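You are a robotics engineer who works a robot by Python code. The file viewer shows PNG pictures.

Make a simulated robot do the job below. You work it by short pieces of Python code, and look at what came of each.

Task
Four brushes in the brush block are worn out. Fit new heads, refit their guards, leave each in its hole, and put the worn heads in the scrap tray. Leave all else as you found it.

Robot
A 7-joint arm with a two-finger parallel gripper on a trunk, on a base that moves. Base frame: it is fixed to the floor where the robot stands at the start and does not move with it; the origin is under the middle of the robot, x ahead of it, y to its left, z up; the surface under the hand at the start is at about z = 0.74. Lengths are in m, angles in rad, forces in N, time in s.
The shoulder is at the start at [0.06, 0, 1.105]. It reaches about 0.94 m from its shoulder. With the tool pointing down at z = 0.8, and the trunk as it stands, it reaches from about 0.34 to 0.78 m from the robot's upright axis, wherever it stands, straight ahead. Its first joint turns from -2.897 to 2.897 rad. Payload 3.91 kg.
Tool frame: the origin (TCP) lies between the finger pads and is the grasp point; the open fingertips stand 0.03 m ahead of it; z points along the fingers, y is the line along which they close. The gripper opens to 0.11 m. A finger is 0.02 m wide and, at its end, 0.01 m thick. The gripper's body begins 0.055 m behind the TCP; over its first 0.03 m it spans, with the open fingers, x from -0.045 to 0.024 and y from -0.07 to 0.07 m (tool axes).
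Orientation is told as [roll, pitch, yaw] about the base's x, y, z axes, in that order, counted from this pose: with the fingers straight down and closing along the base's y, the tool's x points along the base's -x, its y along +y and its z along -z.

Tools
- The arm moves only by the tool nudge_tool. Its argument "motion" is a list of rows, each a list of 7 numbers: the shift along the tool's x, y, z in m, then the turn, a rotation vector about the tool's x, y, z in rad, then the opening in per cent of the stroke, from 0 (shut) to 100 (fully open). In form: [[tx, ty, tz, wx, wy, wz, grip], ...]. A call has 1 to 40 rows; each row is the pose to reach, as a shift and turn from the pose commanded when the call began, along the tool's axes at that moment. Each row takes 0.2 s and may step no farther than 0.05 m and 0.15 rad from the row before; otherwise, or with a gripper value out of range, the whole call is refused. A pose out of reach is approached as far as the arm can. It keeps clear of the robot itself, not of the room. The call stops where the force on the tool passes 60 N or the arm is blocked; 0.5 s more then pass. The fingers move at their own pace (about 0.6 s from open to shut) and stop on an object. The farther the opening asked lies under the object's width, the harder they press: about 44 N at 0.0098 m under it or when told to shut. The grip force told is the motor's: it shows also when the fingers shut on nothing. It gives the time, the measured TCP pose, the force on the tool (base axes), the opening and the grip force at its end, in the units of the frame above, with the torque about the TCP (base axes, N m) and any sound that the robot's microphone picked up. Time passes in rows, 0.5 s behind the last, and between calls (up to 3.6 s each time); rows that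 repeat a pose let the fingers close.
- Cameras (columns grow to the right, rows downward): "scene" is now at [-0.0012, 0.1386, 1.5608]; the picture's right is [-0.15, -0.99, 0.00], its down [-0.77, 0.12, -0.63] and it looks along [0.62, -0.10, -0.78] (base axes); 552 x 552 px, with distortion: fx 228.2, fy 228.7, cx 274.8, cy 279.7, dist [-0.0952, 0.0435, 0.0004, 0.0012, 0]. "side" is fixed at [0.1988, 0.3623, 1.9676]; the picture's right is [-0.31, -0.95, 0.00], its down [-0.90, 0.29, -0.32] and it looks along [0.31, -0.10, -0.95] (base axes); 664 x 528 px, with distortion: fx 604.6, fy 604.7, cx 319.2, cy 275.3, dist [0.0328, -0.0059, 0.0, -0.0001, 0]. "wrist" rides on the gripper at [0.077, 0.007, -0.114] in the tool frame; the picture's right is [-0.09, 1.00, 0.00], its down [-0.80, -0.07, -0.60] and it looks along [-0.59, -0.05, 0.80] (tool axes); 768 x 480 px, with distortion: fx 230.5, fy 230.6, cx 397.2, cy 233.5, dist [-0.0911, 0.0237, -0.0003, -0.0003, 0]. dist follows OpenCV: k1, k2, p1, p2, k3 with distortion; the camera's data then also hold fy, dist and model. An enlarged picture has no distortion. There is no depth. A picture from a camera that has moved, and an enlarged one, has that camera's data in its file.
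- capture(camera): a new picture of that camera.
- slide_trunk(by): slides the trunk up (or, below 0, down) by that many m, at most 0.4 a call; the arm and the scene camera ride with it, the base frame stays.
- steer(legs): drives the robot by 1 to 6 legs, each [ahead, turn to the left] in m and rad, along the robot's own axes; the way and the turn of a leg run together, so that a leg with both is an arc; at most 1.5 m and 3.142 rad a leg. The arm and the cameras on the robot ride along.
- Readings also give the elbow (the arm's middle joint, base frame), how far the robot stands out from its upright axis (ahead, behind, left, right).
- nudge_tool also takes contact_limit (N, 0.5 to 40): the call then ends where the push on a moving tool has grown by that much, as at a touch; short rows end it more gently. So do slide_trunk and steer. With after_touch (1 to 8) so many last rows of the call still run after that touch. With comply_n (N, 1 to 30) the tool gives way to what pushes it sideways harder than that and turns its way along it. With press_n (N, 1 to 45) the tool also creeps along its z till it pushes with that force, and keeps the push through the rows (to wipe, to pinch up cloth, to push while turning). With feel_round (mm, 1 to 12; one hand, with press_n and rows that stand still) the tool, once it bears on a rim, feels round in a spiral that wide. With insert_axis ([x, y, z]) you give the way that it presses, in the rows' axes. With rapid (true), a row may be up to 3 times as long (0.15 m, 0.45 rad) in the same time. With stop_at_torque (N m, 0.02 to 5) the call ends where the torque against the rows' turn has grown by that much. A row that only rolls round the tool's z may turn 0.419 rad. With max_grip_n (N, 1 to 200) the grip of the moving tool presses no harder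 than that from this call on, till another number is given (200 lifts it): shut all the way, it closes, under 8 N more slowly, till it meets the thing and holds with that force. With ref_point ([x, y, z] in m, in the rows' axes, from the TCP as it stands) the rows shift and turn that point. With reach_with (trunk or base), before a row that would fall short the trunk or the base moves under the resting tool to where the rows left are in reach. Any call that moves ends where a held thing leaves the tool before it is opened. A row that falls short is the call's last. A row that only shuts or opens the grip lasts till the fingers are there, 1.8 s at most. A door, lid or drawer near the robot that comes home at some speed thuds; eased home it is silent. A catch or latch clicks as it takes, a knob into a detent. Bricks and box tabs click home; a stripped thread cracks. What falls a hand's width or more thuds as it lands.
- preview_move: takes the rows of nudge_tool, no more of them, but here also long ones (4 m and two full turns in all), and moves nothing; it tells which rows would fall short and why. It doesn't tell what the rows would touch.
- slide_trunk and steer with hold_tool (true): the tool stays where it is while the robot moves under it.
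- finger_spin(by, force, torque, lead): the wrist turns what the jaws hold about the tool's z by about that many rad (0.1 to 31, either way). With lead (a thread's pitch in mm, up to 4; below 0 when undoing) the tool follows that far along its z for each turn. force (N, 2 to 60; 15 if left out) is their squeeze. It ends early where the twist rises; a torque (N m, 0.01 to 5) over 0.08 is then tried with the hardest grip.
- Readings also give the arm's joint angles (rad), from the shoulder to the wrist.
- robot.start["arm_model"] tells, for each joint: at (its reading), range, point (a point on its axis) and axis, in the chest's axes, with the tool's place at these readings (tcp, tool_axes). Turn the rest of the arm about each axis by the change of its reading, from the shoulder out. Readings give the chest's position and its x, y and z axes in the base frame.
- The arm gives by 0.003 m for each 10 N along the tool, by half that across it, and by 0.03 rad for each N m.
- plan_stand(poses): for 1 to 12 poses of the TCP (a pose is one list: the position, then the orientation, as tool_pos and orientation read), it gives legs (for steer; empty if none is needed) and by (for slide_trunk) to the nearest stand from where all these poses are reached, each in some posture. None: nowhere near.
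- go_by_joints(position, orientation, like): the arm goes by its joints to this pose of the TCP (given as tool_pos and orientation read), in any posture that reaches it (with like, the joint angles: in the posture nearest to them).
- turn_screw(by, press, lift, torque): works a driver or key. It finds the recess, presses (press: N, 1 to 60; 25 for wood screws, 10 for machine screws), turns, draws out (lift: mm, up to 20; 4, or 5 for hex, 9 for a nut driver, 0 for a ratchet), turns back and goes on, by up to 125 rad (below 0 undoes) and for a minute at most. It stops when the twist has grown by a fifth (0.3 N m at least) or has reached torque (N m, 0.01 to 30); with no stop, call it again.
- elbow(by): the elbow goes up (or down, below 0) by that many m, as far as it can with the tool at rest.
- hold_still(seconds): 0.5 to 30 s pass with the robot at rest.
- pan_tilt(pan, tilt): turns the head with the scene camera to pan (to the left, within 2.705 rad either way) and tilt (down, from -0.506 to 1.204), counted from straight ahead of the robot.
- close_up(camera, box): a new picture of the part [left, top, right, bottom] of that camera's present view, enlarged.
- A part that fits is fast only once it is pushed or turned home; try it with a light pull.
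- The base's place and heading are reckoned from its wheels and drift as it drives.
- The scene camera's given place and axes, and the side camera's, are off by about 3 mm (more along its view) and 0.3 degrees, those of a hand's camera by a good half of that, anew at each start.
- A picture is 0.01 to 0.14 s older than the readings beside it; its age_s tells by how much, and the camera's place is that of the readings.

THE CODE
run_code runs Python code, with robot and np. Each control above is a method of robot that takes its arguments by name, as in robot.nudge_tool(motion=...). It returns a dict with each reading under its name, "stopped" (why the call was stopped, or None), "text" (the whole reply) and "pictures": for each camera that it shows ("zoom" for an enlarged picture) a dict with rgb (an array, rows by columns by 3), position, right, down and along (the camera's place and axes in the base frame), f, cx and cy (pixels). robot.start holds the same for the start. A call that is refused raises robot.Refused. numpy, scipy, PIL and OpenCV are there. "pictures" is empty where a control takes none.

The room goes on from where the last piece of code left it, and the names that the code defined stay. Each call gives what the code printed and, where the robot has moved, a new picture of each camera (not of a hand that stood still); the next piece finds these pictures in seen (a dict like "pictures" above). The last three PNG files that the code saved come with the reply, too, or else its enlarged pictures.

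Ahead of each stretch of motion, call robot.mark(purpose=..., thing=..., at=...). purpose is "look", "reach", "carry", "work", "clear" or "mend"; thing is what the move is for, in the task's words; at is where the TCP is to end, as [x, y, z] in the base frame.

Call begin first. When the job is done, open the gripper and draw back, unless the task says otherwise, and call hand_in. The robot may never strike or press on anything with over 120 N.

Request:
begin()

```text
The code runs in /workdir/runs/start0.
clock: 0.0
tool_pos: [0.4027, -0.0845, 1.2186]
orientation: [-0.001, 0.001, -0.002]
wrist_force: [0.4, 0.6, 0.5]
ft_torque: [-0.01, 0.0, -0.03]
gripper_width: 0.11
grasp_force: 0.0
joint angles: [0.41, -0.082, 0.155, 1.941, 0.012, 1.281, -0.257]
elbow: [0.069, 0.0031, 1.4843]
trunk travel left (down, up): [-0.55, 0.06]
robot x, y, heading: [-0.0033, -0.0007, -0.0]
stands out: [0.45, 0.25, 0.258, 0.258]
chest position: [0.0003, -0.0003, 1.1042]
chest axes: [[1.0, 0.0, 0.0], [0.0, 1.0, -0.0001], [0.0, 0.0001, 1.0]]
head pan, tilt: [-0.152, 0.888]
at 0 s; pictures: scene, wrist, side
```

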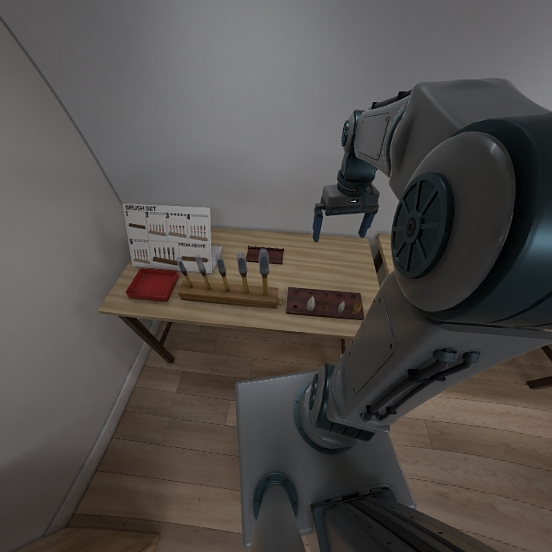

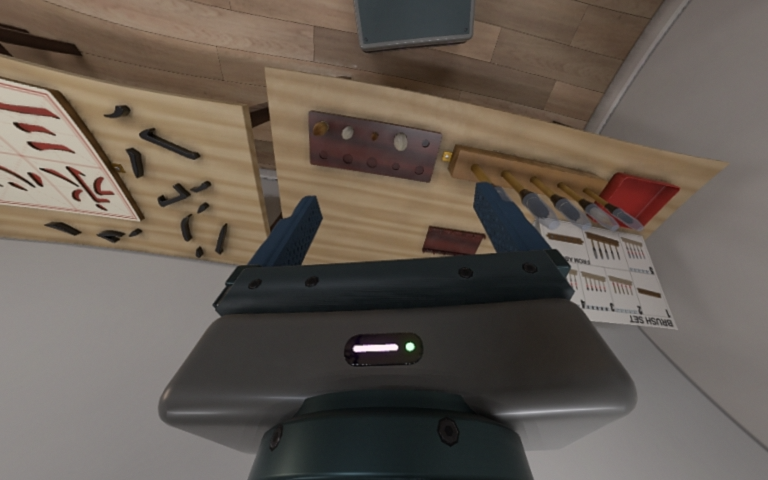

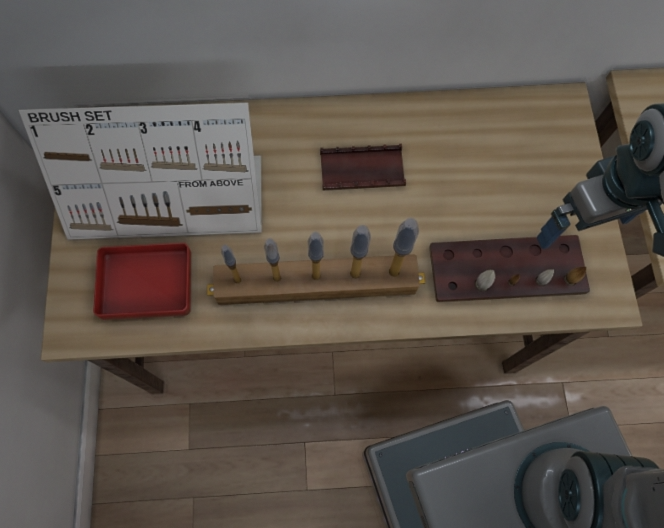

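```python
import os
from PIL import Image
print(robot.start.keys())
print(robot.start['arm_model'])
print({k:(v if k!='rgb' else v.shape) for k,v in robot.start['pictures']['side'].items()})
def save(p,name):
    Image.fromarray(p['rgb']).save(name)
r=robot.close_up(camera='side',box=[10,90,280,250]); save(r['pictures']['zoom'],'a.png')
print({k:(v if k!='rgb' else v.shape) for k,v in r['pictures']['zoom'].items()})
r=robot.close_up(camera='side',box=[195,200,440,320]); save(r['pictures']['zoom'],'b.png')
r=robot.close_up(camera='side',box=[420,215,600,320]); save(r['pictures']['zoom'],'c.png')
print(r['text'])
```

```text
dict_keys(['stopped', 'text', 'clock', 'tool_pos', 'orientation', 'wrist_force', 'ft_torque', 'gripper_width', 'grasp_force', 'joint angles', 'elbow', 'trunk travel left (down, up)', 'robot x, y, heading', 'stands out', 'chest position', 'chest axes', 'head pan, tilt', 'pictures', 'arm_model'])
{'at': [0.4098, -0.08221, 0.15603, 1.94046, 0.01309, 1.28142, -0.25674], 'range': [[-2.86234, 2.86234], [-1.46608, 2.05949], [-2.56563, 2.56563], [0.03491, 2.56563], [-2.86234, 2.86234], [-2.00713, 2.00713], [-3.00197, 3.00197]], 'point': [[0.06, -0.0001, -0.1599], [0.06, -0.0001, 0.0001], [0.0514, 0.0037, 0.1137], [0.0678, 0.0029, 0.3818], [0.1821, -0.0267, 0.3862], [0.4028, -0.0849, 0.3185], [0.4028, -0.085, 0.2485]], 'axis': [[0.0, 0.0001, -1.0], [0.3984, 0.9172, 0.0001], [-0.0754, 0.0327, 0.9966], [0.2514, 0.9678, -0.0127], [0.927, -0.2446, -0.2844], [0.255, 0.9669, -0.0002], [0.0008, -0.0004, -1.0]], 'slides': [False, False, False, False, False, False, False], 'tcp': [0.4029, -0.085, 0.1135], 'tool_axes': [[-1.0, 0.0012, -0.0008], [0.0012, 1.0, -0.0004], [0.0008, -0.0004, -1.0]]}
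{'position': array([0.1988, 0.3623, 1.9676]), 'right': array([-0.3092, -0.951 ,  0.    ]), 'down': array([-0.9001,  0.2926, -0.3229]), 'along': array([ 0.3071, -0.0998, -0.9464]), 'f': 604.6, 'cx': 319.2, 'cy': 275.3, 'fy': 604.7, 'dist': array([ 0.0328, -0.0059,  0.    , -0.0001,  0.    ]), 'model': 'radial', 'age_s': 0.122, 'rgb': (528, 664, 3)}
{'position': array([0.1988, 0.3623, 1.9676]), 'right': array([-0.3092, -0.951 ,  0.    ]), 'down': array([-0.9001,  0.2926, -0.3229]), 'along': array([ 0.3071, -0.0998, -0.9464]), 'f': 1499.9, 'cx': 760.8, 'cy': 521.8, 'age_s': 0.122, 'rgb': (524, 664, 3)}
3.72 times; it has an f, cx and cy of its own
at 0 s; pictures: a.png, b.png, c.png
```

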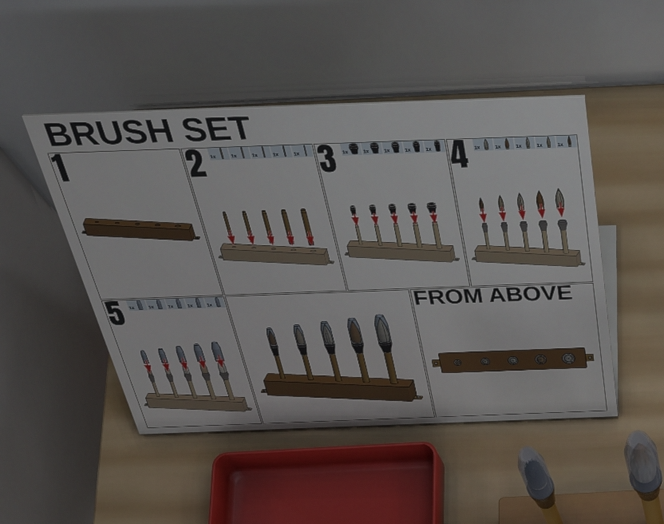

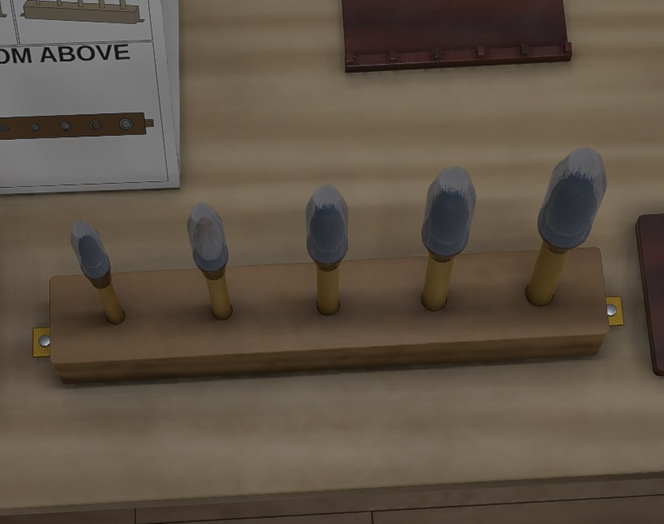

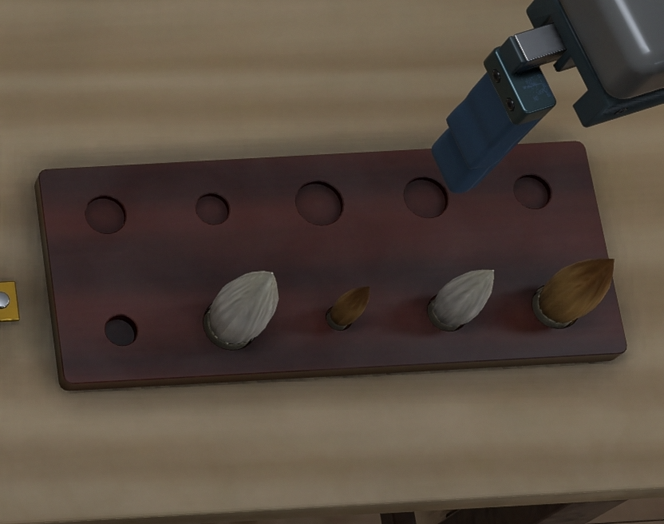

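```python
from PIL import ImageEnhance
def zoom(cam,box,name,gain=1.0):
    r=robot.close_up(camera=cam,box=box); p=r['pictures']['zoom']
    im=np.clip(p['rgb'].astype(float)*gain,0,255).astype(np.uint8)
    Image.fromarray(im).save(name); return p
p=zoom('side',[80,110,180,185],'a.png',1.8)
p=zoom('side',[160,110,260,185],'b.png',1.8)
p=zoom('side',[50,170,190,240],'c.png',1.8)
```

```text
at 0 s; pictures: a.png, b.png, c.png
```

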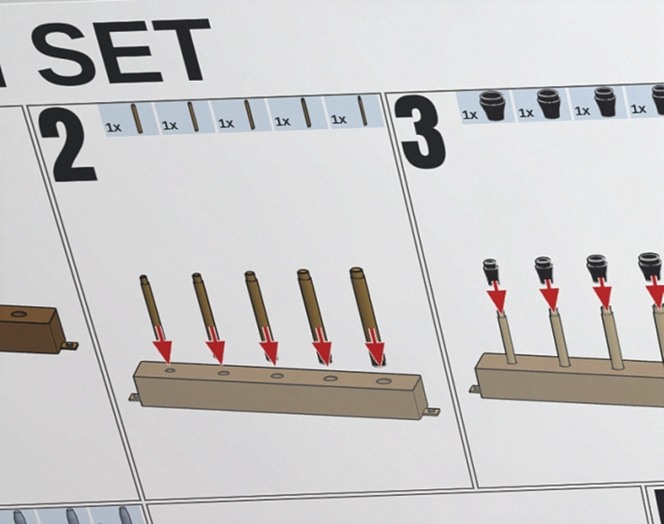

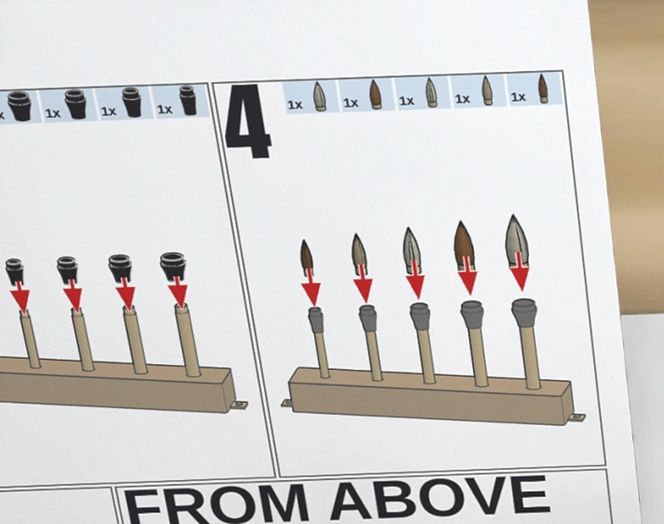

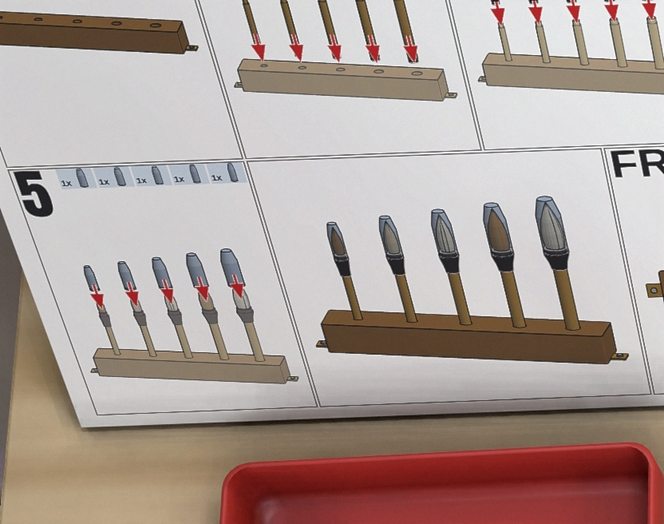

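```python
ps1=zoom('scene',[170,235,290,315],'a.png',1.6)
ps2=zoom('scene',[280,265,370,330],'b.png',1.6)
ps3=zoom('scene',[120,198,220,280],'c.png',1.6)
```

```text
at 0 s; pictures: a.png, b.png, c.png
```

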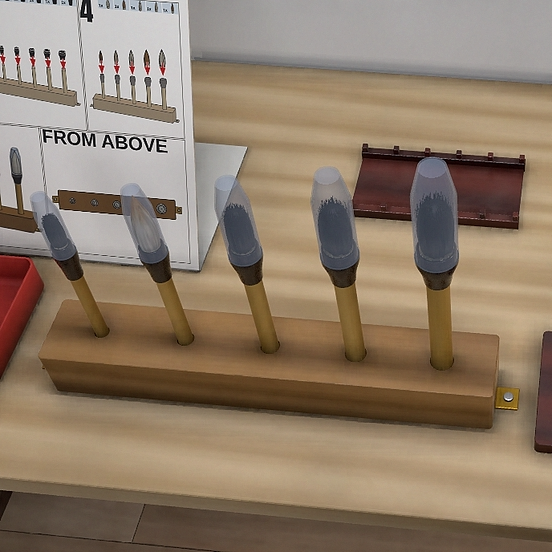

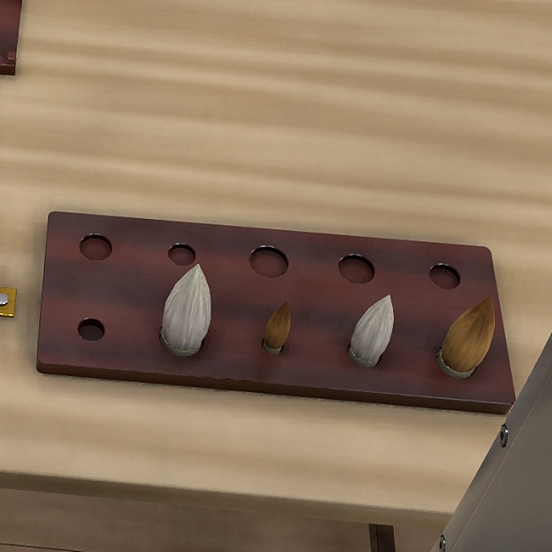

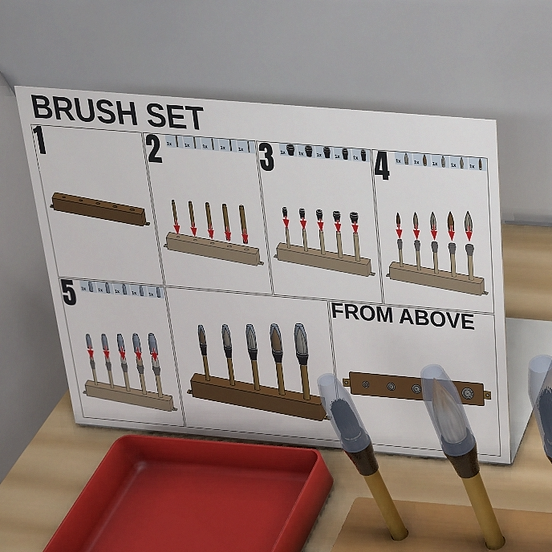

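```python
import cv2
def ray(p,u,v):
    if 'dist' in p and p.get('dist') is not None:
        K=np.array([[p['f'],0,p['cx']],[0,p.get('fy',p['f']),p['cy']],[0,0,1.]])
        xy=cv2.undistortPointsIter(np.array([[[u,v]]],float),K,np.array(p['dist'],float),None,None,(3,100,1e-10))[0,0]
    else:
        xy=np.array([(u-p['cx'])/p['f'],(v-p['cy'])/p['f']])
    d=np.array(p['along'])+xy[0]*np.array(p['right'])+xy[1]*np.array(p['down'])
    return np.array(p['position'],float),d/np.linalg.norm(d)
def proj(p,X):
    d=np.array(X,float)-p['position']
    x=d@p['right']/(d@p['along']); y=d@p['down']/(d@p['along'])
    if 'dist' in p and p.get('dist') is not None:
        k1,k2,p1,p2,k3=p['dist']; r2=x*x+y*y; s=1+k1*r2+k2*r2*r2+k3*r2**3
        x,y=x*s+2*p1*x*y+p2*(r2+2*x*x), y*s+p1*(r2+2*y*y)+2*p2*x*y
        return np.array([p['f']*x+p['cx'],p.get('fy',p['f'])*y+p['cy']])
    return np.array([p['f']*x+p['cx'],p['f']*y+p['cy']])
def tri(*obs):
    A=np.zeros((3,3));b=np.zeros(3);rs=[]
    for p,u,v in obs:
        o,d=ray(p,u,v);M=np.eye(3)-np.outer(d,d);A+=M;b+=M@o;rs.append((o,M))
    X=np.linalg.solve(A,b)
    return X,[float(np.linalg.norm(M@(X-o))) for o,M in rs]
def onz(p,u,v,z):
    o,d=ray(p,u,v);return o+d*(z-o[2])/d[2]
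np.set_printoptions(precision=4,suppress=True)
sA=zoom('side',[200,215,315,310],'a.png',1.7)
sB=zoom('side',[320,210,435,305],'b.png',1.7)
wA=zoom('wrist',[430,130,680,260],'c.png',1.5)
```

```text
at 0 s; pictures: a.png, b.png, c.png
```

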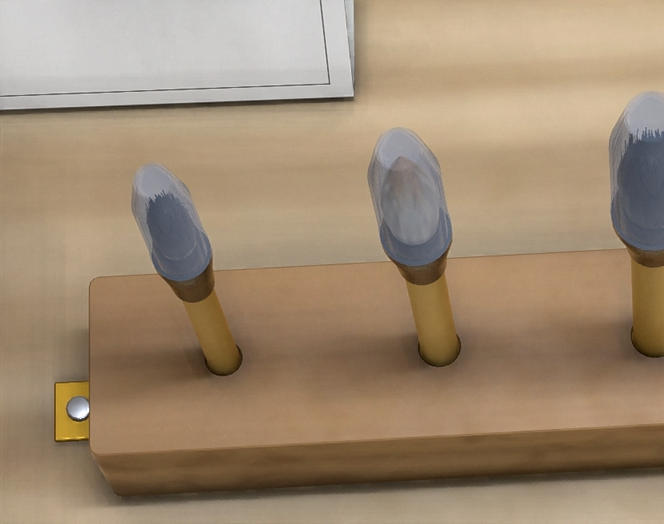

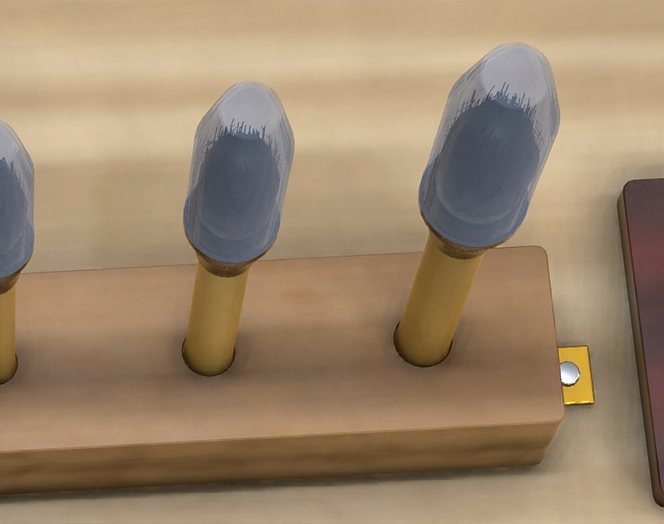

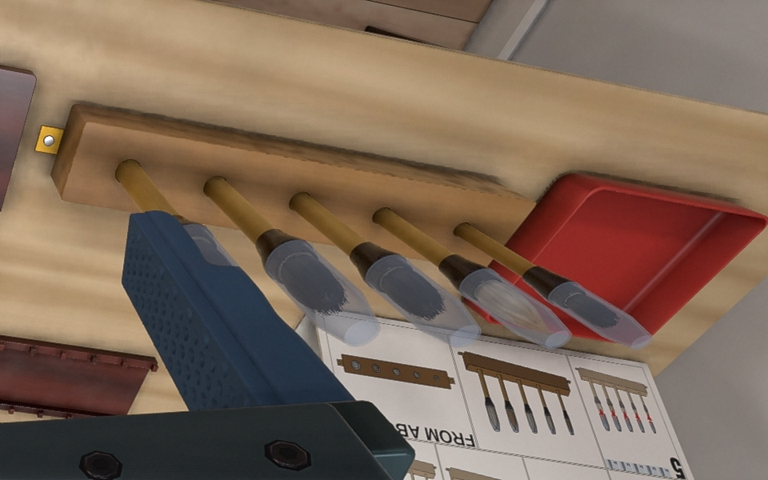

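```python
cA=zoom('scene',[168,235,248,315],'a.png',1.6)
cB=zoom('scene',[212,235,292,315],'b.png',1.6)
wB=zoom('wrist',[295,95,465,195],'c.png',1.5)
```

```text
at 0 s; pictures: a.png, b.png, c.png
```

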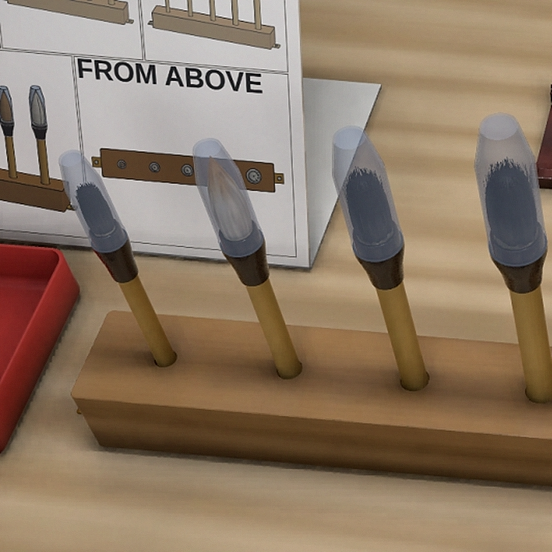

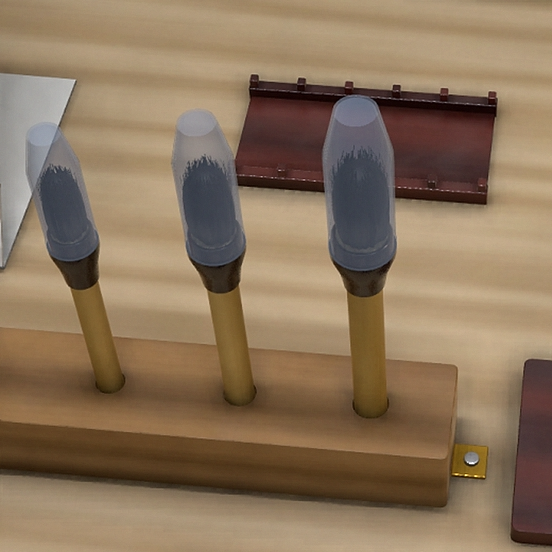

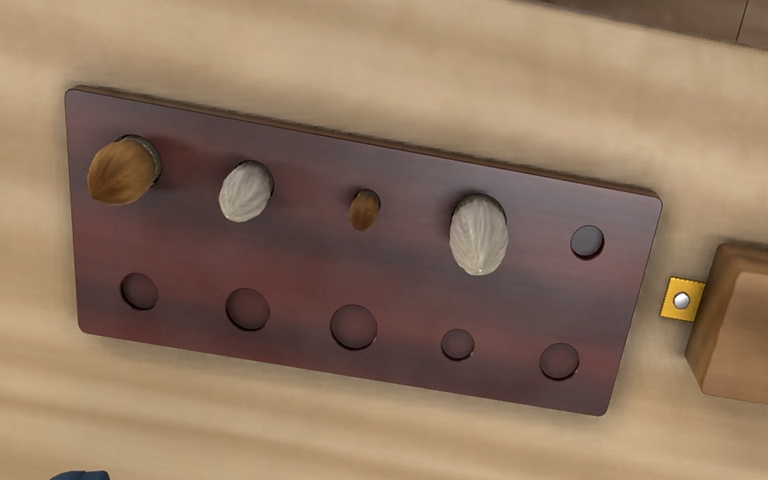

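```python
sC=zoom('side',[425,222,535,310],'a.png',2.0)
sD=zoom('side',[490,218,600,306],'b.png',2.0)
cC=zoom('scene',[283,265,368,335],'c.png',1.8)
print(tri((sB,570,373),(cB,471,458),(wB,682,300)))
print(tri((sB,570,373),(wB,682,300)),tri((cB,471,458),(wB,682,300)),tri((sB,570,373),(cB,471,458)))
```

```text
(array([0.5212, 0.0331, 0.7585]), [0.0012833572312979076, 0.002745635498582503, 0.0019576290839005217])
(array([0.5214, 0.0318, 0.7551]), [0.0005417997525608904, 0.000541799752560997]) (array([0.5238, 0.0334, 0.7545]), [0.002124846514306967, 0.00212484651430686]) (array([0.5172, 0.036 , 0.768 ]), [0.0005288896348346175, 0.0005288896348346235])
at 0 s; pictures: a.png, b.png, c.png
```

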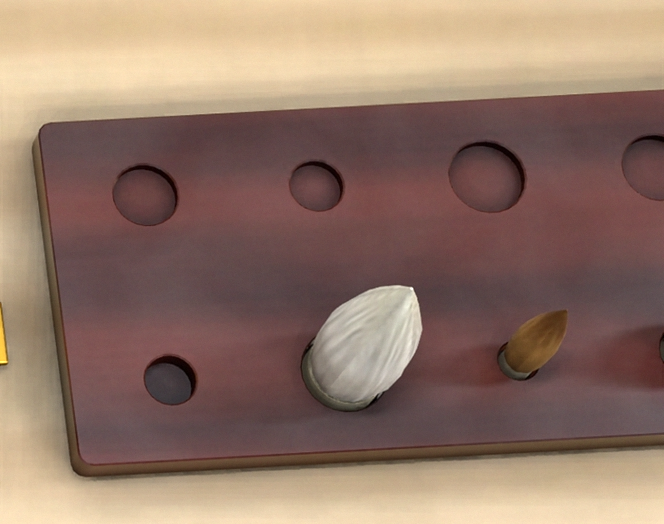

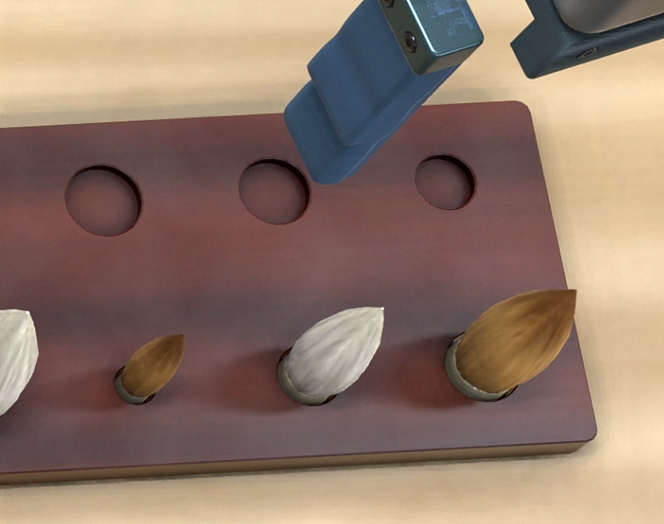

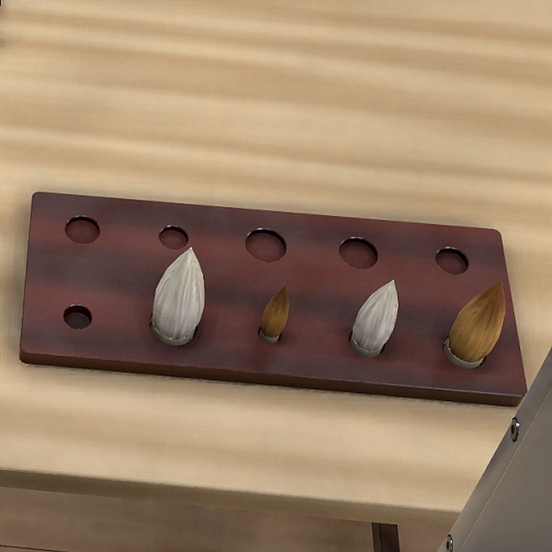

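```python
from scipy.optimize import least_squares
from scipy.spatial.transform import Rotation as Rot
R0=np.diag([-1.,1,-1])
def Rtool(o): return Rot.from_euler('xyz',o).as_matrix()@R0
cur=robot.start
def tag(p,cam,r=None):
    p['cam']=cam
    if cam=='wrist':
        r=r or cur
        p['Rt']=Rtool(r['orientation']); p['tp']=np.array(r['tool_pos'])
    return p
for p in (sA,sB,sC,sD): tag(p,'side')
for p in (cA,cB,cC,ps1,ps2,ps3): tag(p,'scene')
for p in (wA,wB): tag(p,'wrist')
OBS=[]
def add(name,*obs):
    for p,u,v in obs: OBS.append((name,p,u,v))
add('screwR',(sB,570,373),(cB,471,458),(wB,682,300),(wA,49,140))
add('g3',(sC,145,194.5),(cC,82.5,229.5),(wB,559.5,361.5))
add('g1',(sC,316,186),(cC,173.5,237),(wB,457.5,344.5))
add('g5',(sC,487,176.5),(sD,104,200),(cC,265.5,244.5),(wB,353.5,327))
add('g4',(sD,274.5,191),(cC,358,252.5),(wB,247.5,309.5))
add('g2',(sD,445.5,182),(cC,452,260.5),(wB,139,291.5))
add('h2',(sC,170,379.5),(cC,77.5,316.5),(wB,587,242.5))
add('t5',(sC,412,287),(cC,191,247.5),(wB,480,271))
add('t1',(sC,566,310.5),(sD,183,334.5),(cC,286,286.5),(wB,362,229))
add('t3',(sD,383,308),(cC,393,281),(wB,226,217))
add('t4',(sD,576,290),(cC,501,282),(wB,89,196))
add('b1',(sA,223,358),(cA,165,357),(wA,464,230))
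add('b2',(sA,439,347),(cA,288.5,368),(wA,384,216))
add('b3',(cA,414,380),(cB,110.5,382),(wA,300,201))
add('b4',(sB,209,353),(cB,239,394),(wA,215,186))
add('b5',(sB,423,342),(cB,371,406),(wA,128,170))
add('top1',(sA,151,180),(cA,72,158),(wA,641,339))
add('top2',(sA,397,147),(cA,209,147),(wA,557,339))
add('top3',(cA,348,137),(cB,42,133),(wA,466,336))
add('top4',(sB,249,108),(cA,498,126),(cB,196,122),(wA,362,333))
add('top5',(sB,517,72),(cB,356,111))
def corr(p,c):
    q=dict(p)
    if p['cam']=='wrist':
        Rt=p['Rt']; dR=Rot.from_rotvec(Rt@c[3:]).as_matrix(); dt=Rt@c[:3]
    else:
        dR=Rot.from_rotvec(c[3:]).as_matrix(); dt=c[:3]
    q['position']=np.array(p['position'])+dt
    for k in('right','down','along'): q[k]=dR@np.array(p[k])
    return q
CAMS=['side','scene','wrist']
SIG={'side':(0.003,0.005),'scene':(0.003,0.005),'wrist':(0.0017,0.003)}
def bundle(extra=None,verbose=True,pxs=1.5):
    names=sorted({o[0] for o in OBS})
    X0=[tri(*[(p,u,v) for n,p,u,v in OBS if n==m])[0] for m in names]
    def res(x):
        C={c:x[6*i:6*i+6] for i,c in enumerate(CAMS)}
        P=dict(zip(names,x[6*len(CAMS):].reshape(-1,3)))
        out=[];cache={}
        for n,p,u,v in OBS:
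            if id(p) not in cache: cache[id(p)]=corr(p,C[p['cam']])
            out+=list((proj(cache[id(p)],P[n])-[u,v])/pxs)
        for c in CAMS: out+=list(C[c][:3]/SIG[c][0])+list(C[c][3:]/SIG[c][1])
        if extra: out+=list(extra(P,C))
        return np.array(out)
    s=least_squares(res,np.r_[np.zeros(6*len(CAMS)),np.ravel(X0)],x_scale=0.001,loss='soft_l1')
    C={c:s.x[6*i:6*i+6] for i,c in enumerate(CAMS)}
    P=dict(zip(names,s.x[6*len(CAMS):].reshape(-1,3)))
    if verbose:
        for c in C: print(c,C[c])
        r=res(s.x)[:2*len(OBS)].reshape(-1,2)*pxs
        for n in names: print(n,P[n],np.round([np.linalg.norm(r[i]) for i,o in enumerate(OBS) if o[0]==n],1))
    return P,C
def ex(P,C):
    z=[P[k][2] for k in('g1','g2','g3','g4','g5','h2')]; zb=[P['b%d'%i][2] for i in range(1,6)]
    return list((z-np.mean(z))/0.0002)+list((zb-np.mean(zb))/0.0005)
P,C=bundle(ex)
```

```text
side [ 0.0001  0.0006 -0.0013  0.0014 -0.0019  0.0002]
scene [-0.002  -0.0006  0.0004  0.0006  0.0031 -0.0009]
wrist [-0.0005  0.     -0.0003  0.001   0.0005  0.0002]
b1 [0.623  0.4023 0.7957] [0.5 0.3 1.5]
b2 [0.6023 0.325  0.7957] [0.6 0.4 1.5]
b3 [0.5816 0.2474 0.7956] [0.8 0.5 0.9]
b4 [0.5609 0.1702 0.7956] [0.1 0.9 1.2]
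b5 [0.5402 0.0929 0.7955] [0.6 0.9 0.8]
g1 [ 0.537  -0.0999  0.7552] [0.4 0.5 0.5]
g2 [ 0.4897 -0.2795  0.7552] [0.3 0.7 0.5]
g3 [ 0.5529 -0.0402  0.7552] [0.5 0.4 0.6]
g4 [ 0.5055 -0.2196  0.7552] [0.2 0.7 0.4]
g5 [ 0.5213 -0.1599  0.7552] [0.4 0.4 0.7 0.6]
h2 [ 0.4853 -0.0225  0.7552] [0.6 0.3 0.7]
screwR [0.5249 0.0327 0.7474] [0.5 1.2 0.2 0.3]
t1 [ 0.4529 -0.1407  0.8128] [0.3 0.3 2.7 2. ]
t3 [ 0.4381 -0.2026  0.8259] [0.6 0.4 1. ]
t4 [ 0.4218 -0.2618  0.8352] [0.3 0.6 0.9]
t5 [ 0.4698 -0.0827  0.8426] [0.2 0.4 0.5]
top1 [0.6239 0.402  0.9723] [0.4 1.  2.3]
top2 [0.6037 0.3244 0.9887] [0.6 1.5 0.4]
top3 [0.5831 0.2478 1.0052] [0.1 0.4 0.4]
top4 [0.5625 0.1696 1.0214] [0.3 0.7 0.  0.2]
top5 [0.5425 0.0916 1.0368] [0.6 1.1]
at 0 s; pictures: none, as the robot has not moved
```

```python
from PIL import ImageDraw
def projN(p,X):
    d=X-p['position']; w=d@p['along']
    x=d@p['right']/w; y=d@p['down']/w
    if p.get('dist') is not None:
        k1,k2,p1,p2,k3=p['dist']; r2=x*x+y*y; s=1+k1*r2+k2*r2*r2+k3*r2**3
        x,y=x*s+2*p1*x*y+p2*(r2+2*x*x), y*s+p1*(r2+2*y*y)+2*p2*x*y
        return p['f']*x+p['cx'],p.get('fy',p['f'])*y+p['cy']
    return p['f']*x+p['cx'],p['f']*y+p['cy']
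def rect(p,ax,z0,z1,hw=0.03,s=5000,gain=1.7,grid=True):
    q=corr(p,C[p['cam']]); ax=np.array(ax[:2])
    n=ax-q['position'][:2]; n/=np.linalg.norm(n); t=np.array([n[1],-n[0]])
    us=np.arange(-hw,hw,1/s); zs=np.arange(z1,z0,-1/s)
    U,Z=np.meshgrid(us,zs)
    X=np.stack([ax[0]+U*t[0],ax[1]+U*t[1],Z],-1)
    mx,my=projN(q,X)
    im=cv2.remap(q['rgb'],mx.astype(np.float32),my.astype(np.float32),cv2.INTER_CUBIC)
    I=Image.fromarray(np.clip(im*gain,0,255).astype(np.uint8)); D=ImageDraw.Draw(I)
    if grid:
        for z in np.arange(np.ceil(z0*100)/100,z1,0.01):
            y=(z1-z)*s; D.line([(0,y),(14,y)],fill=(255,255,0)); D.text((16,y-5),'%.2f'%z,fill=(255,255,0))
        for u in np.arange(-0.02,0.021,0.005):
            x=(u+hw)*s; D.line([(x,0),(x,10 if abs(u)>1e-6 else 25)],fill=(255,0,0)); D.line([(x,I.size[1]-10),(x,I.size[1])],fill=(255,0,0))
    return I
def hcat(L,name):
    W=sum(i.size[0] for i in L);H=max(i.size[1] for i in L);O=Image.new('RGB',(W,H));x=0
    for i in L:O.paste(i,(x,0));x+=i.size[0]
    O.save(name)
B={i:(P['b%d'%i][:2]+P['top%d'%i][:2])/2 for i in range(1,6)}
hcat([rect(cA,B[1],0.85,1.06),rect(cA,B[2],0.85,1.06),rect(cB,B[3],0.85,1.06),rect(cB,B[4],0.85,1.06),rect(cB,B[5],0.85,1.06)],'a.png')
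wA2=tag(zoom('wrist',[530,170,658,250],'x.png'),'wrist')
hcat([rect(wA2,B[1],0.85,1.06,gain=1.4),rect(wA2,B[2],0.85,1.06,gain=1.4),rect(wA,B[3],0.85,1.06,gain=1.4),rect(wA,B[4],0.85,1.06,gain=1.4)],'b.png')
os.remove('x.png')
u_=(P['g3']-P['g2'])[:2]/4
H={5:P['h2'][:2]-u_,1:P['h2'][:2]-2*u_,3:P['h2'][:2]-3*u_,4:P['h2'][:2]-4*u_}
print(H,np.linalg.norm(u_))
hcat([rect(cC,H[i],0.73,0.86,s=6000) for i in(1,3,4,5)],'c.png')
```

```text
{5: array([ 0.4695, -0.0823]), 1: array([ 0.4537, -0.1422]), 3: array([ 0.4379, -0.202 ]), 4: array([ 0.4221, -0.2618])} 0.061886087569897566
at 0 s; pictures: a.png, b.png, c.png
```

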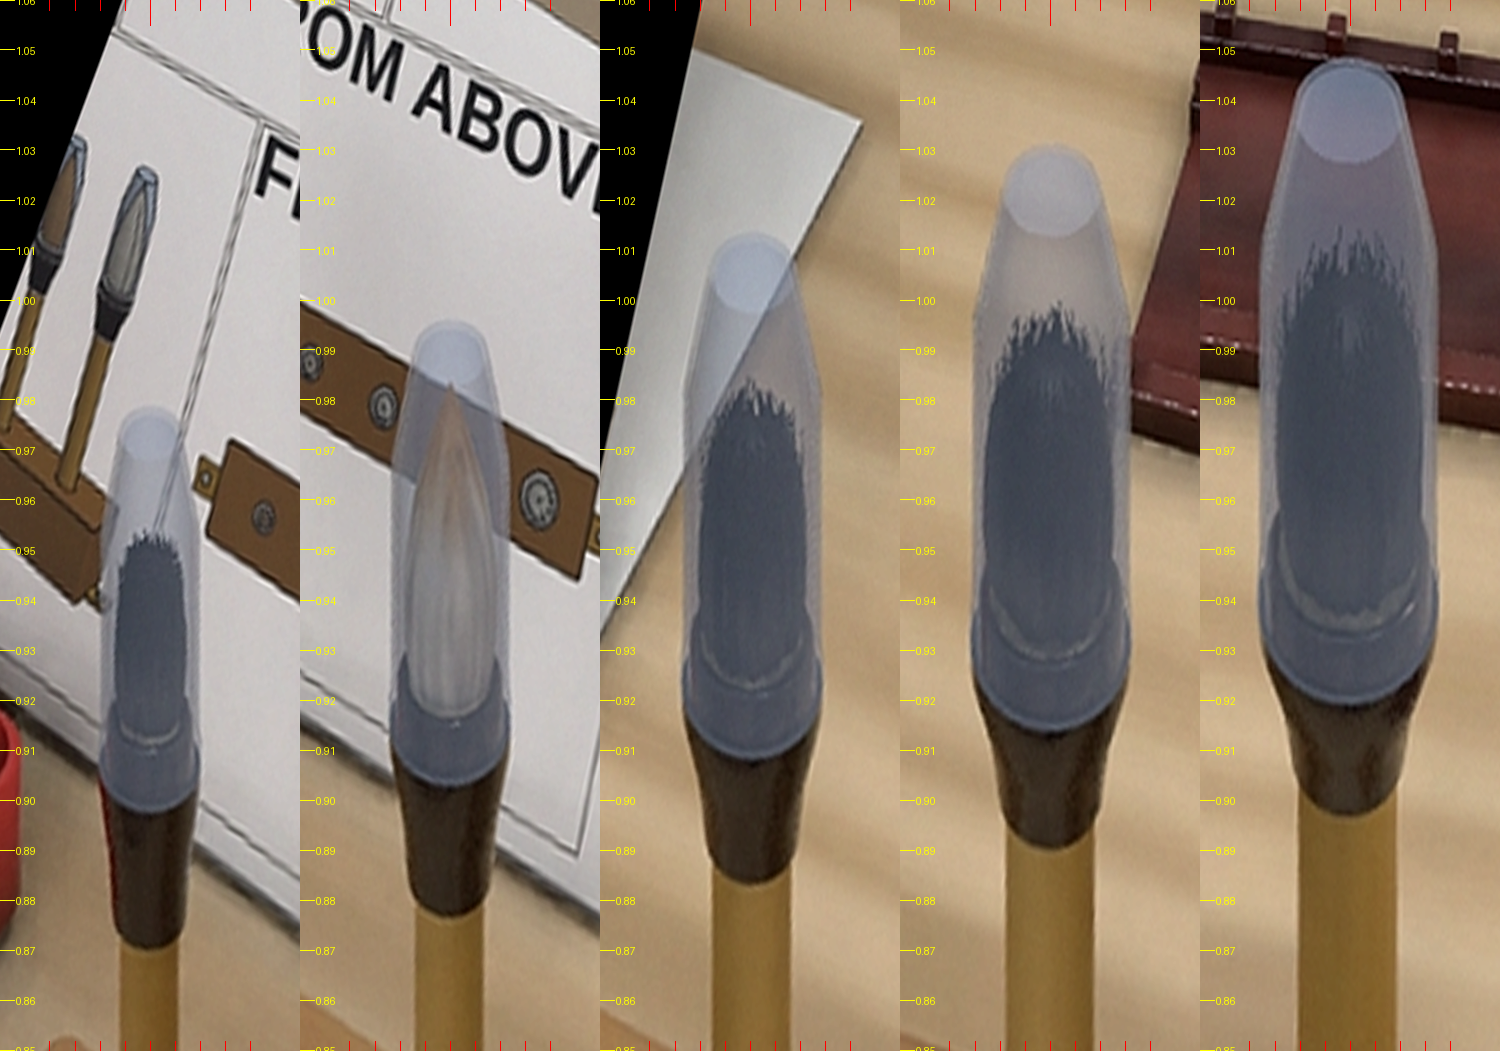

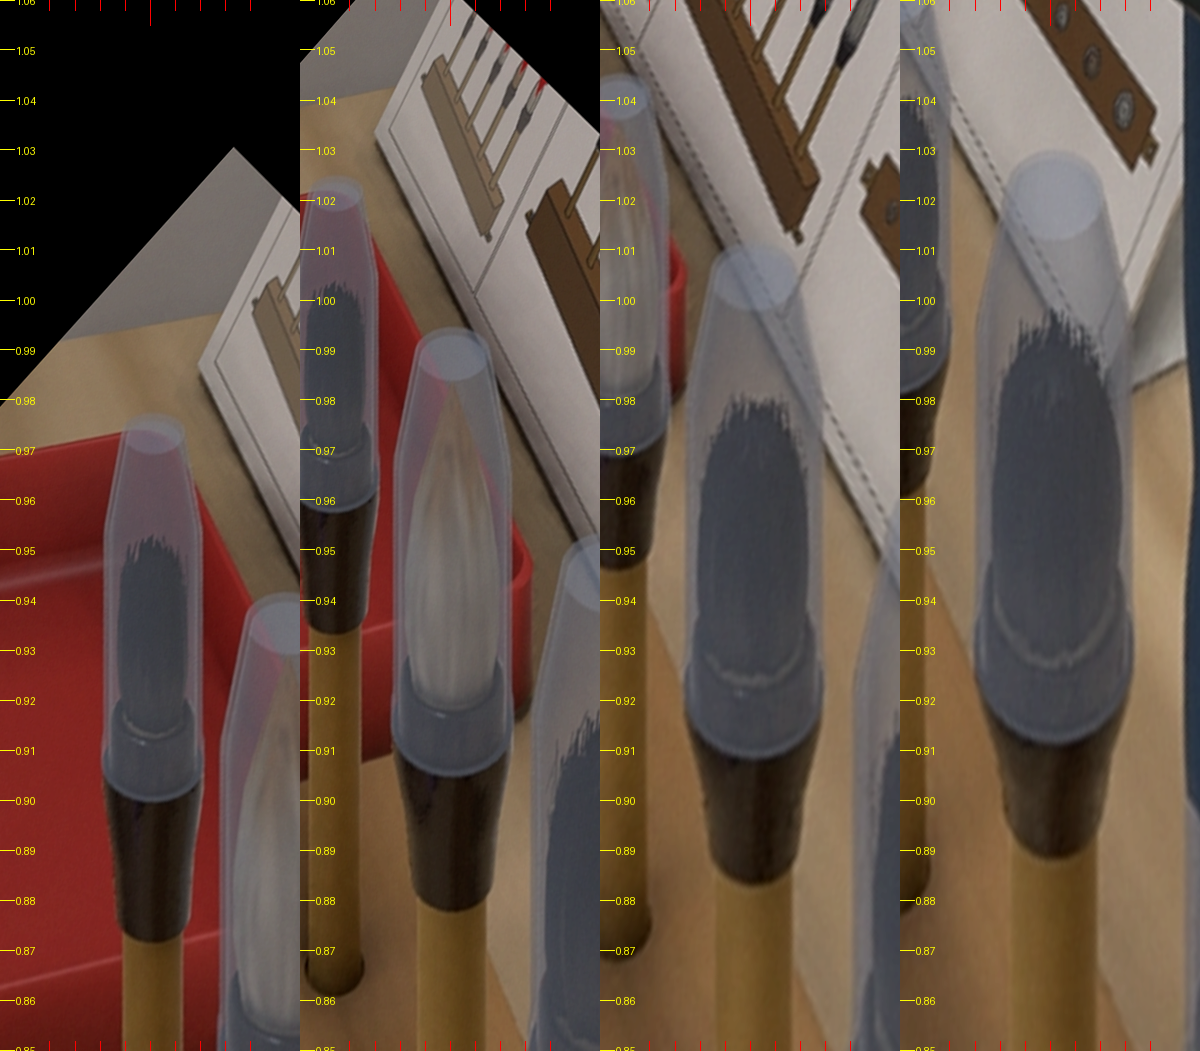

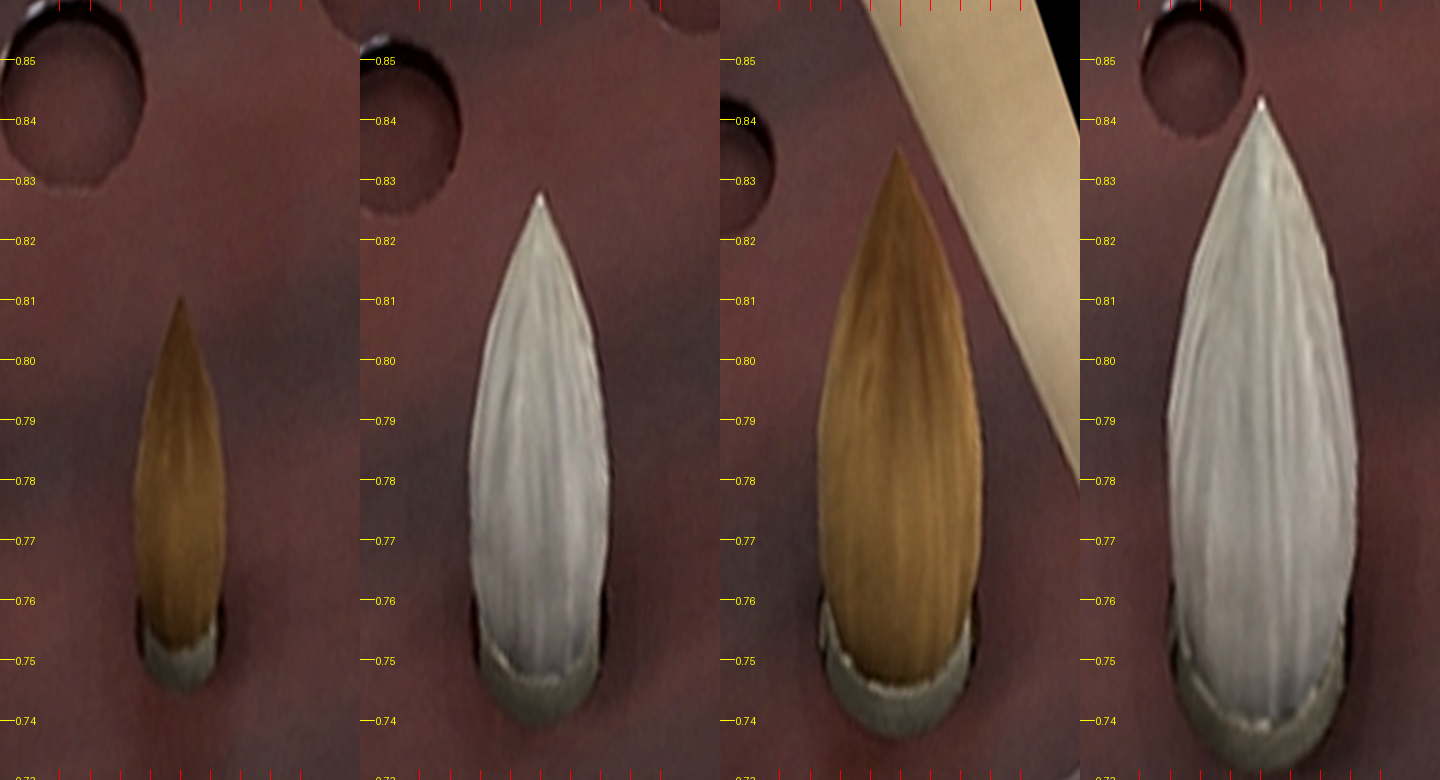

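```python
sT=tag(zoom('side',[80,225,220,335],'a.png',1.8),'side')
cT=tag(zoom('scene',[100,195,225,320],'b.png',1.6),'scene')
sK=tag(zoom('side',[10,90,280,250],'c.png',1.6),'side')
n_=np.array([u_[1],-u_[0]])/np.linalg.norm(u_); t_=u_/np.linalg.norm(u_)
print(n_,t_,np.degrees(np.arctan2(n_[1],n_[0])))
tb=(B[1]-B[5]);print(np.linalg.norm(tb),np.degrees(np.arctan2(-tb[0],tb[1])))
```

```text
[ 0.9668 -0.2554] [0.2554 0.9668] -14.795642679967791
0.32054066474947895 -14.830811022772842
at 0 s; pictures: a.png, b.png, c.png
```

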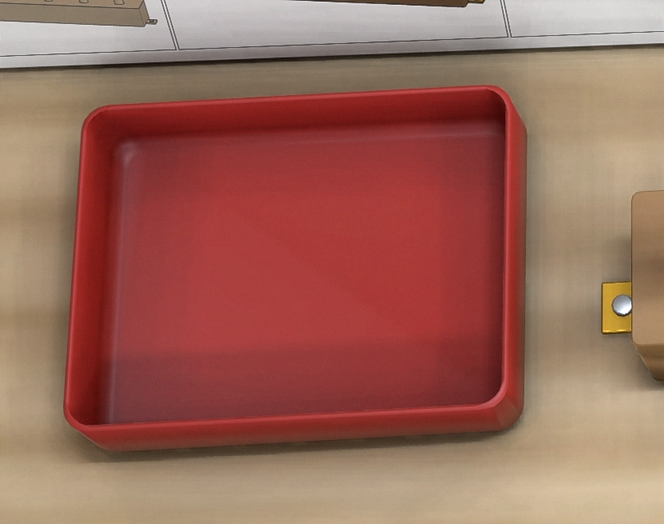

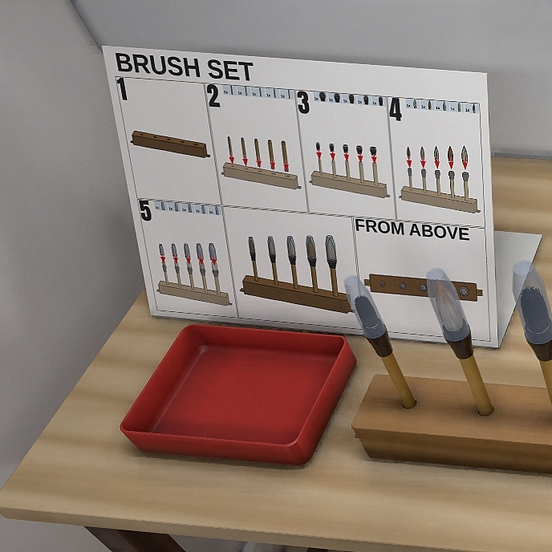

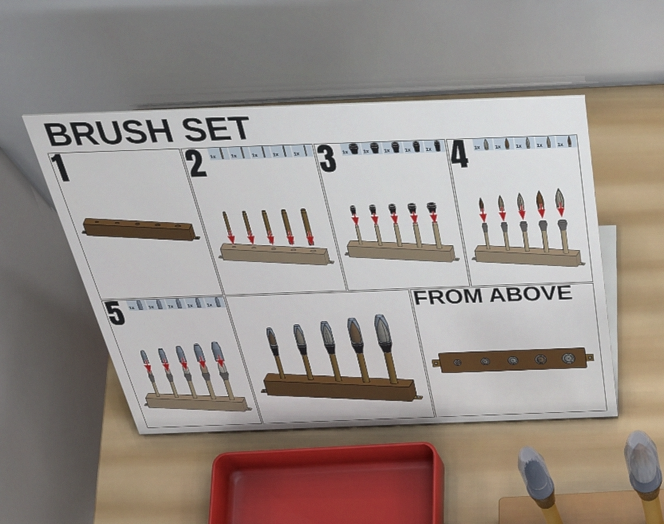

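```python
def cc(p): return corr(p,C[p['cam']])
def uv(X): return np.array([X[:2]@n_,X[:2]@t_,*X[2:]])
def T(*obs):
    X,e=tri(*[(cc(p),u,v) for p,u,v in obs]); return X,e
for nm,o in dict(trFL=((sT,70,420),(cT,123,430)),trFR=((sT,497,401),(cT,296,443)),trBR=((sT,502,92),(cT,344,337)),trBL=((sT,90,111),(cT,190,326)),
   cardTL=((sK,23,115),(cT,103,45)),cardTR=((sK,584,95),(cT,486,72)),cardBL=((sK,139,433),(cT,151,315)),cardBR=((sK,616,415),(cT,499,347))).items():
    X,e=T(*o);print(nm,X,uv(X),np.round(e,4))
S0=tag(dict(robot.start['pictures']['side']),'side')
for nm,(u,v) in dict(tFL=(41,359),tFR=(641,325),tBR=(586,83),restFL=(322,190),restFR=(406,186),restBR=(402,146),rackFL=(436,302),rackBL=(430,243)).items():
    X=onz(cc(S0),u,v,0.74);print(nm,X,uv(X))
for i in B: print(i,uv(B[i]))
for i in H: print('h',i,uv(H[i]))
yaw0=np.arctan2(n_[1],n_[0])
def rows_to(pos,ori,grip,frm=None):
    frm=frm or cur
    Rc=Rtool(frm['orientation']); 
    return [list(Rc.T@(np.array(pos)-frm['tool_pos']))+list(Rot.from_matrix(Rc.T@Rtool(ori)).as_rotvec())+[grip]]
for nm,pos in dict(b1=[*B[1],0.94],b1h=[*B[1],1.04],b5h=[*B[5],1.13],h4=[*H[4],0.79],tray=[0.63,0.53,0.80]).items():
    print(nm,robot.preview_move(motion=rows_to(pos,[0,0,yaw0],100))['text'])
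print(robot.plan_stand(poses=[[*B[1],1.04,0,0,yaw0],[*B[5],1.13,0,0,yaw0],[*H[4],0.79,0,0,yaw0],[0.66,0.60,0.8,0,0,yaw0]])['text'])
```

```text
trFL [0.6522 0.6993 0.7714] [0.452  0.8426 0.7714] [0.0006 0.0006]
trFR [0.6041 0.5206 0.7745] [0.4512 0.6576 0.7745] [0.0018 0.0018]
trBR [0.7373 0.4847 0.7829] [0.5891 0.6569 0.7829] [0.0001 0.0001]
trBL [0.7896 0.6622 0.7733] [0.5944 0.8419 0.7733] [0.0001 0.0001]
cardTL [0.9892 0.6885 1.0049] [0.7805 0.9183 1.0049] [0.0005 0.0005]
cardTR [0.8752 0.2849 1.0058] [0.7734 0.499  1.0058] [0.0005 0.0005]
cardBL [0.8462 0.7315 0.7427] [0.6313 0.9233 0.7427] [0.0008 0.0008]
cardBR [0.7341 0.326  0.7408] [0.6265 0.5026 0.7408] [0.0005 0.0005]
tFL [0.6034 0.8291 0.74  ] [0.3716 0.9557 0.74  ]
tFR [ 0.2902 -0.3632  0.74  ] [ 0.3734 -0.2771  0.74  ]
tBR [ 0.8627 -0.518   0.74  ] [ 0.9664 -0.2805  0.74  ]
restFL [0.7904 0.1666 0.74  ] [0.7216 0.3629 0.74  ]
restFR [ 0.7411 -0.0165  0.74  ] [0.7207 0.1733 0.74  ]
restBR [ 0.8401 -0.0439  0.74  ] [0.8234 0.1721 0.74  ]
rackFL [0.4664 0.0195 0.74  ] [0.446  0.1379 0.74  ]
rackBL [ 0.5953 -0.0175  0.74  ] [0.58   0.1351 0.74  ]
1 [0.5   0.548]
2 [0.5001 0.4679]
3 [0.4998 0.3881]
4 [0.4997 0.3077]
5 [0.4998 0.2275]
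h 5 [0.475  0.0403]
h 1 [ 0.475  -0.0216]
h 3 [ 0.475  -0.0835]
h 4 [ 0.475  -0.1453]
b1 every row is in reach
b1h every row is in reach
b5h every row is in reach
h4 every row is in reach
tray would fall short: row 1 (row 1: the arm is stretched; short by 0.063 m and 0.017 rad; no clear posture reaches the last pose from here; it does with the base 0.2 m ahead and 0.0 to the left; with reach_with the robot looks for a place from which the rows are in reach)
legs: [[0.0, 0.983], [0.2704, 0.0], [0.0, -0.983]]
by: 0.0
at 0 s; pictures: scene, wrist, side
```

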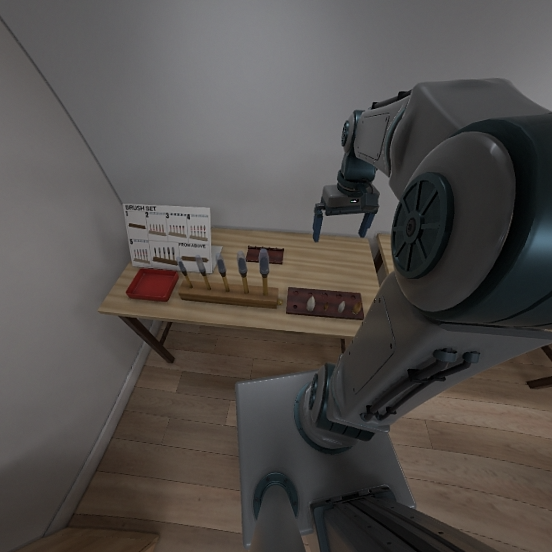

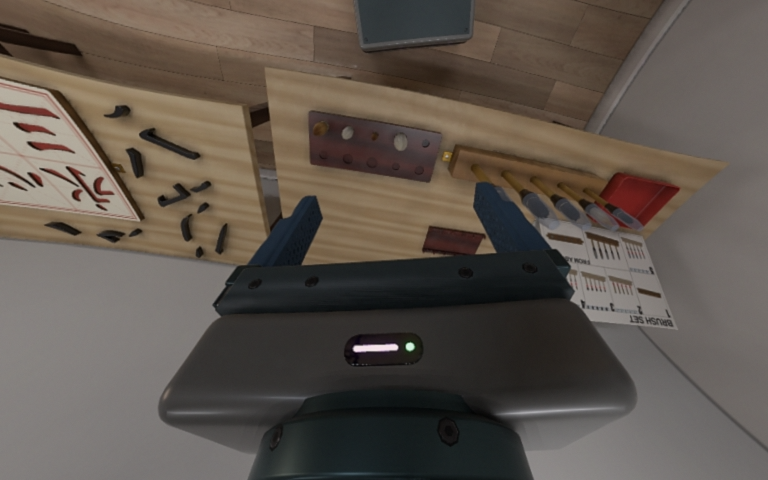

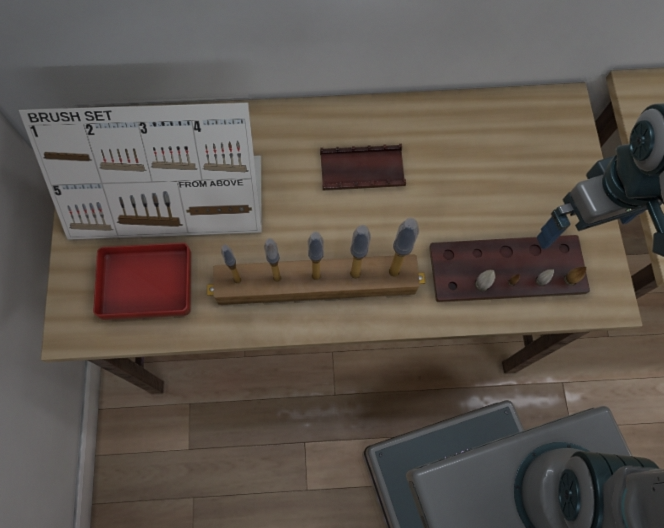

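```python
sR=tag(zoom('side',[340,330,664,528],'a.png',1.6),'side')
cR=tag(zoom('scene',[0,250,300,552],'b.png',1.8),'scene')
wR=tag(zoom('wrist',[280,0,560,140],'c.png',1.8),'wrist')
```

```text
at 0 s; pictures: a.png, b.png, c.png
```

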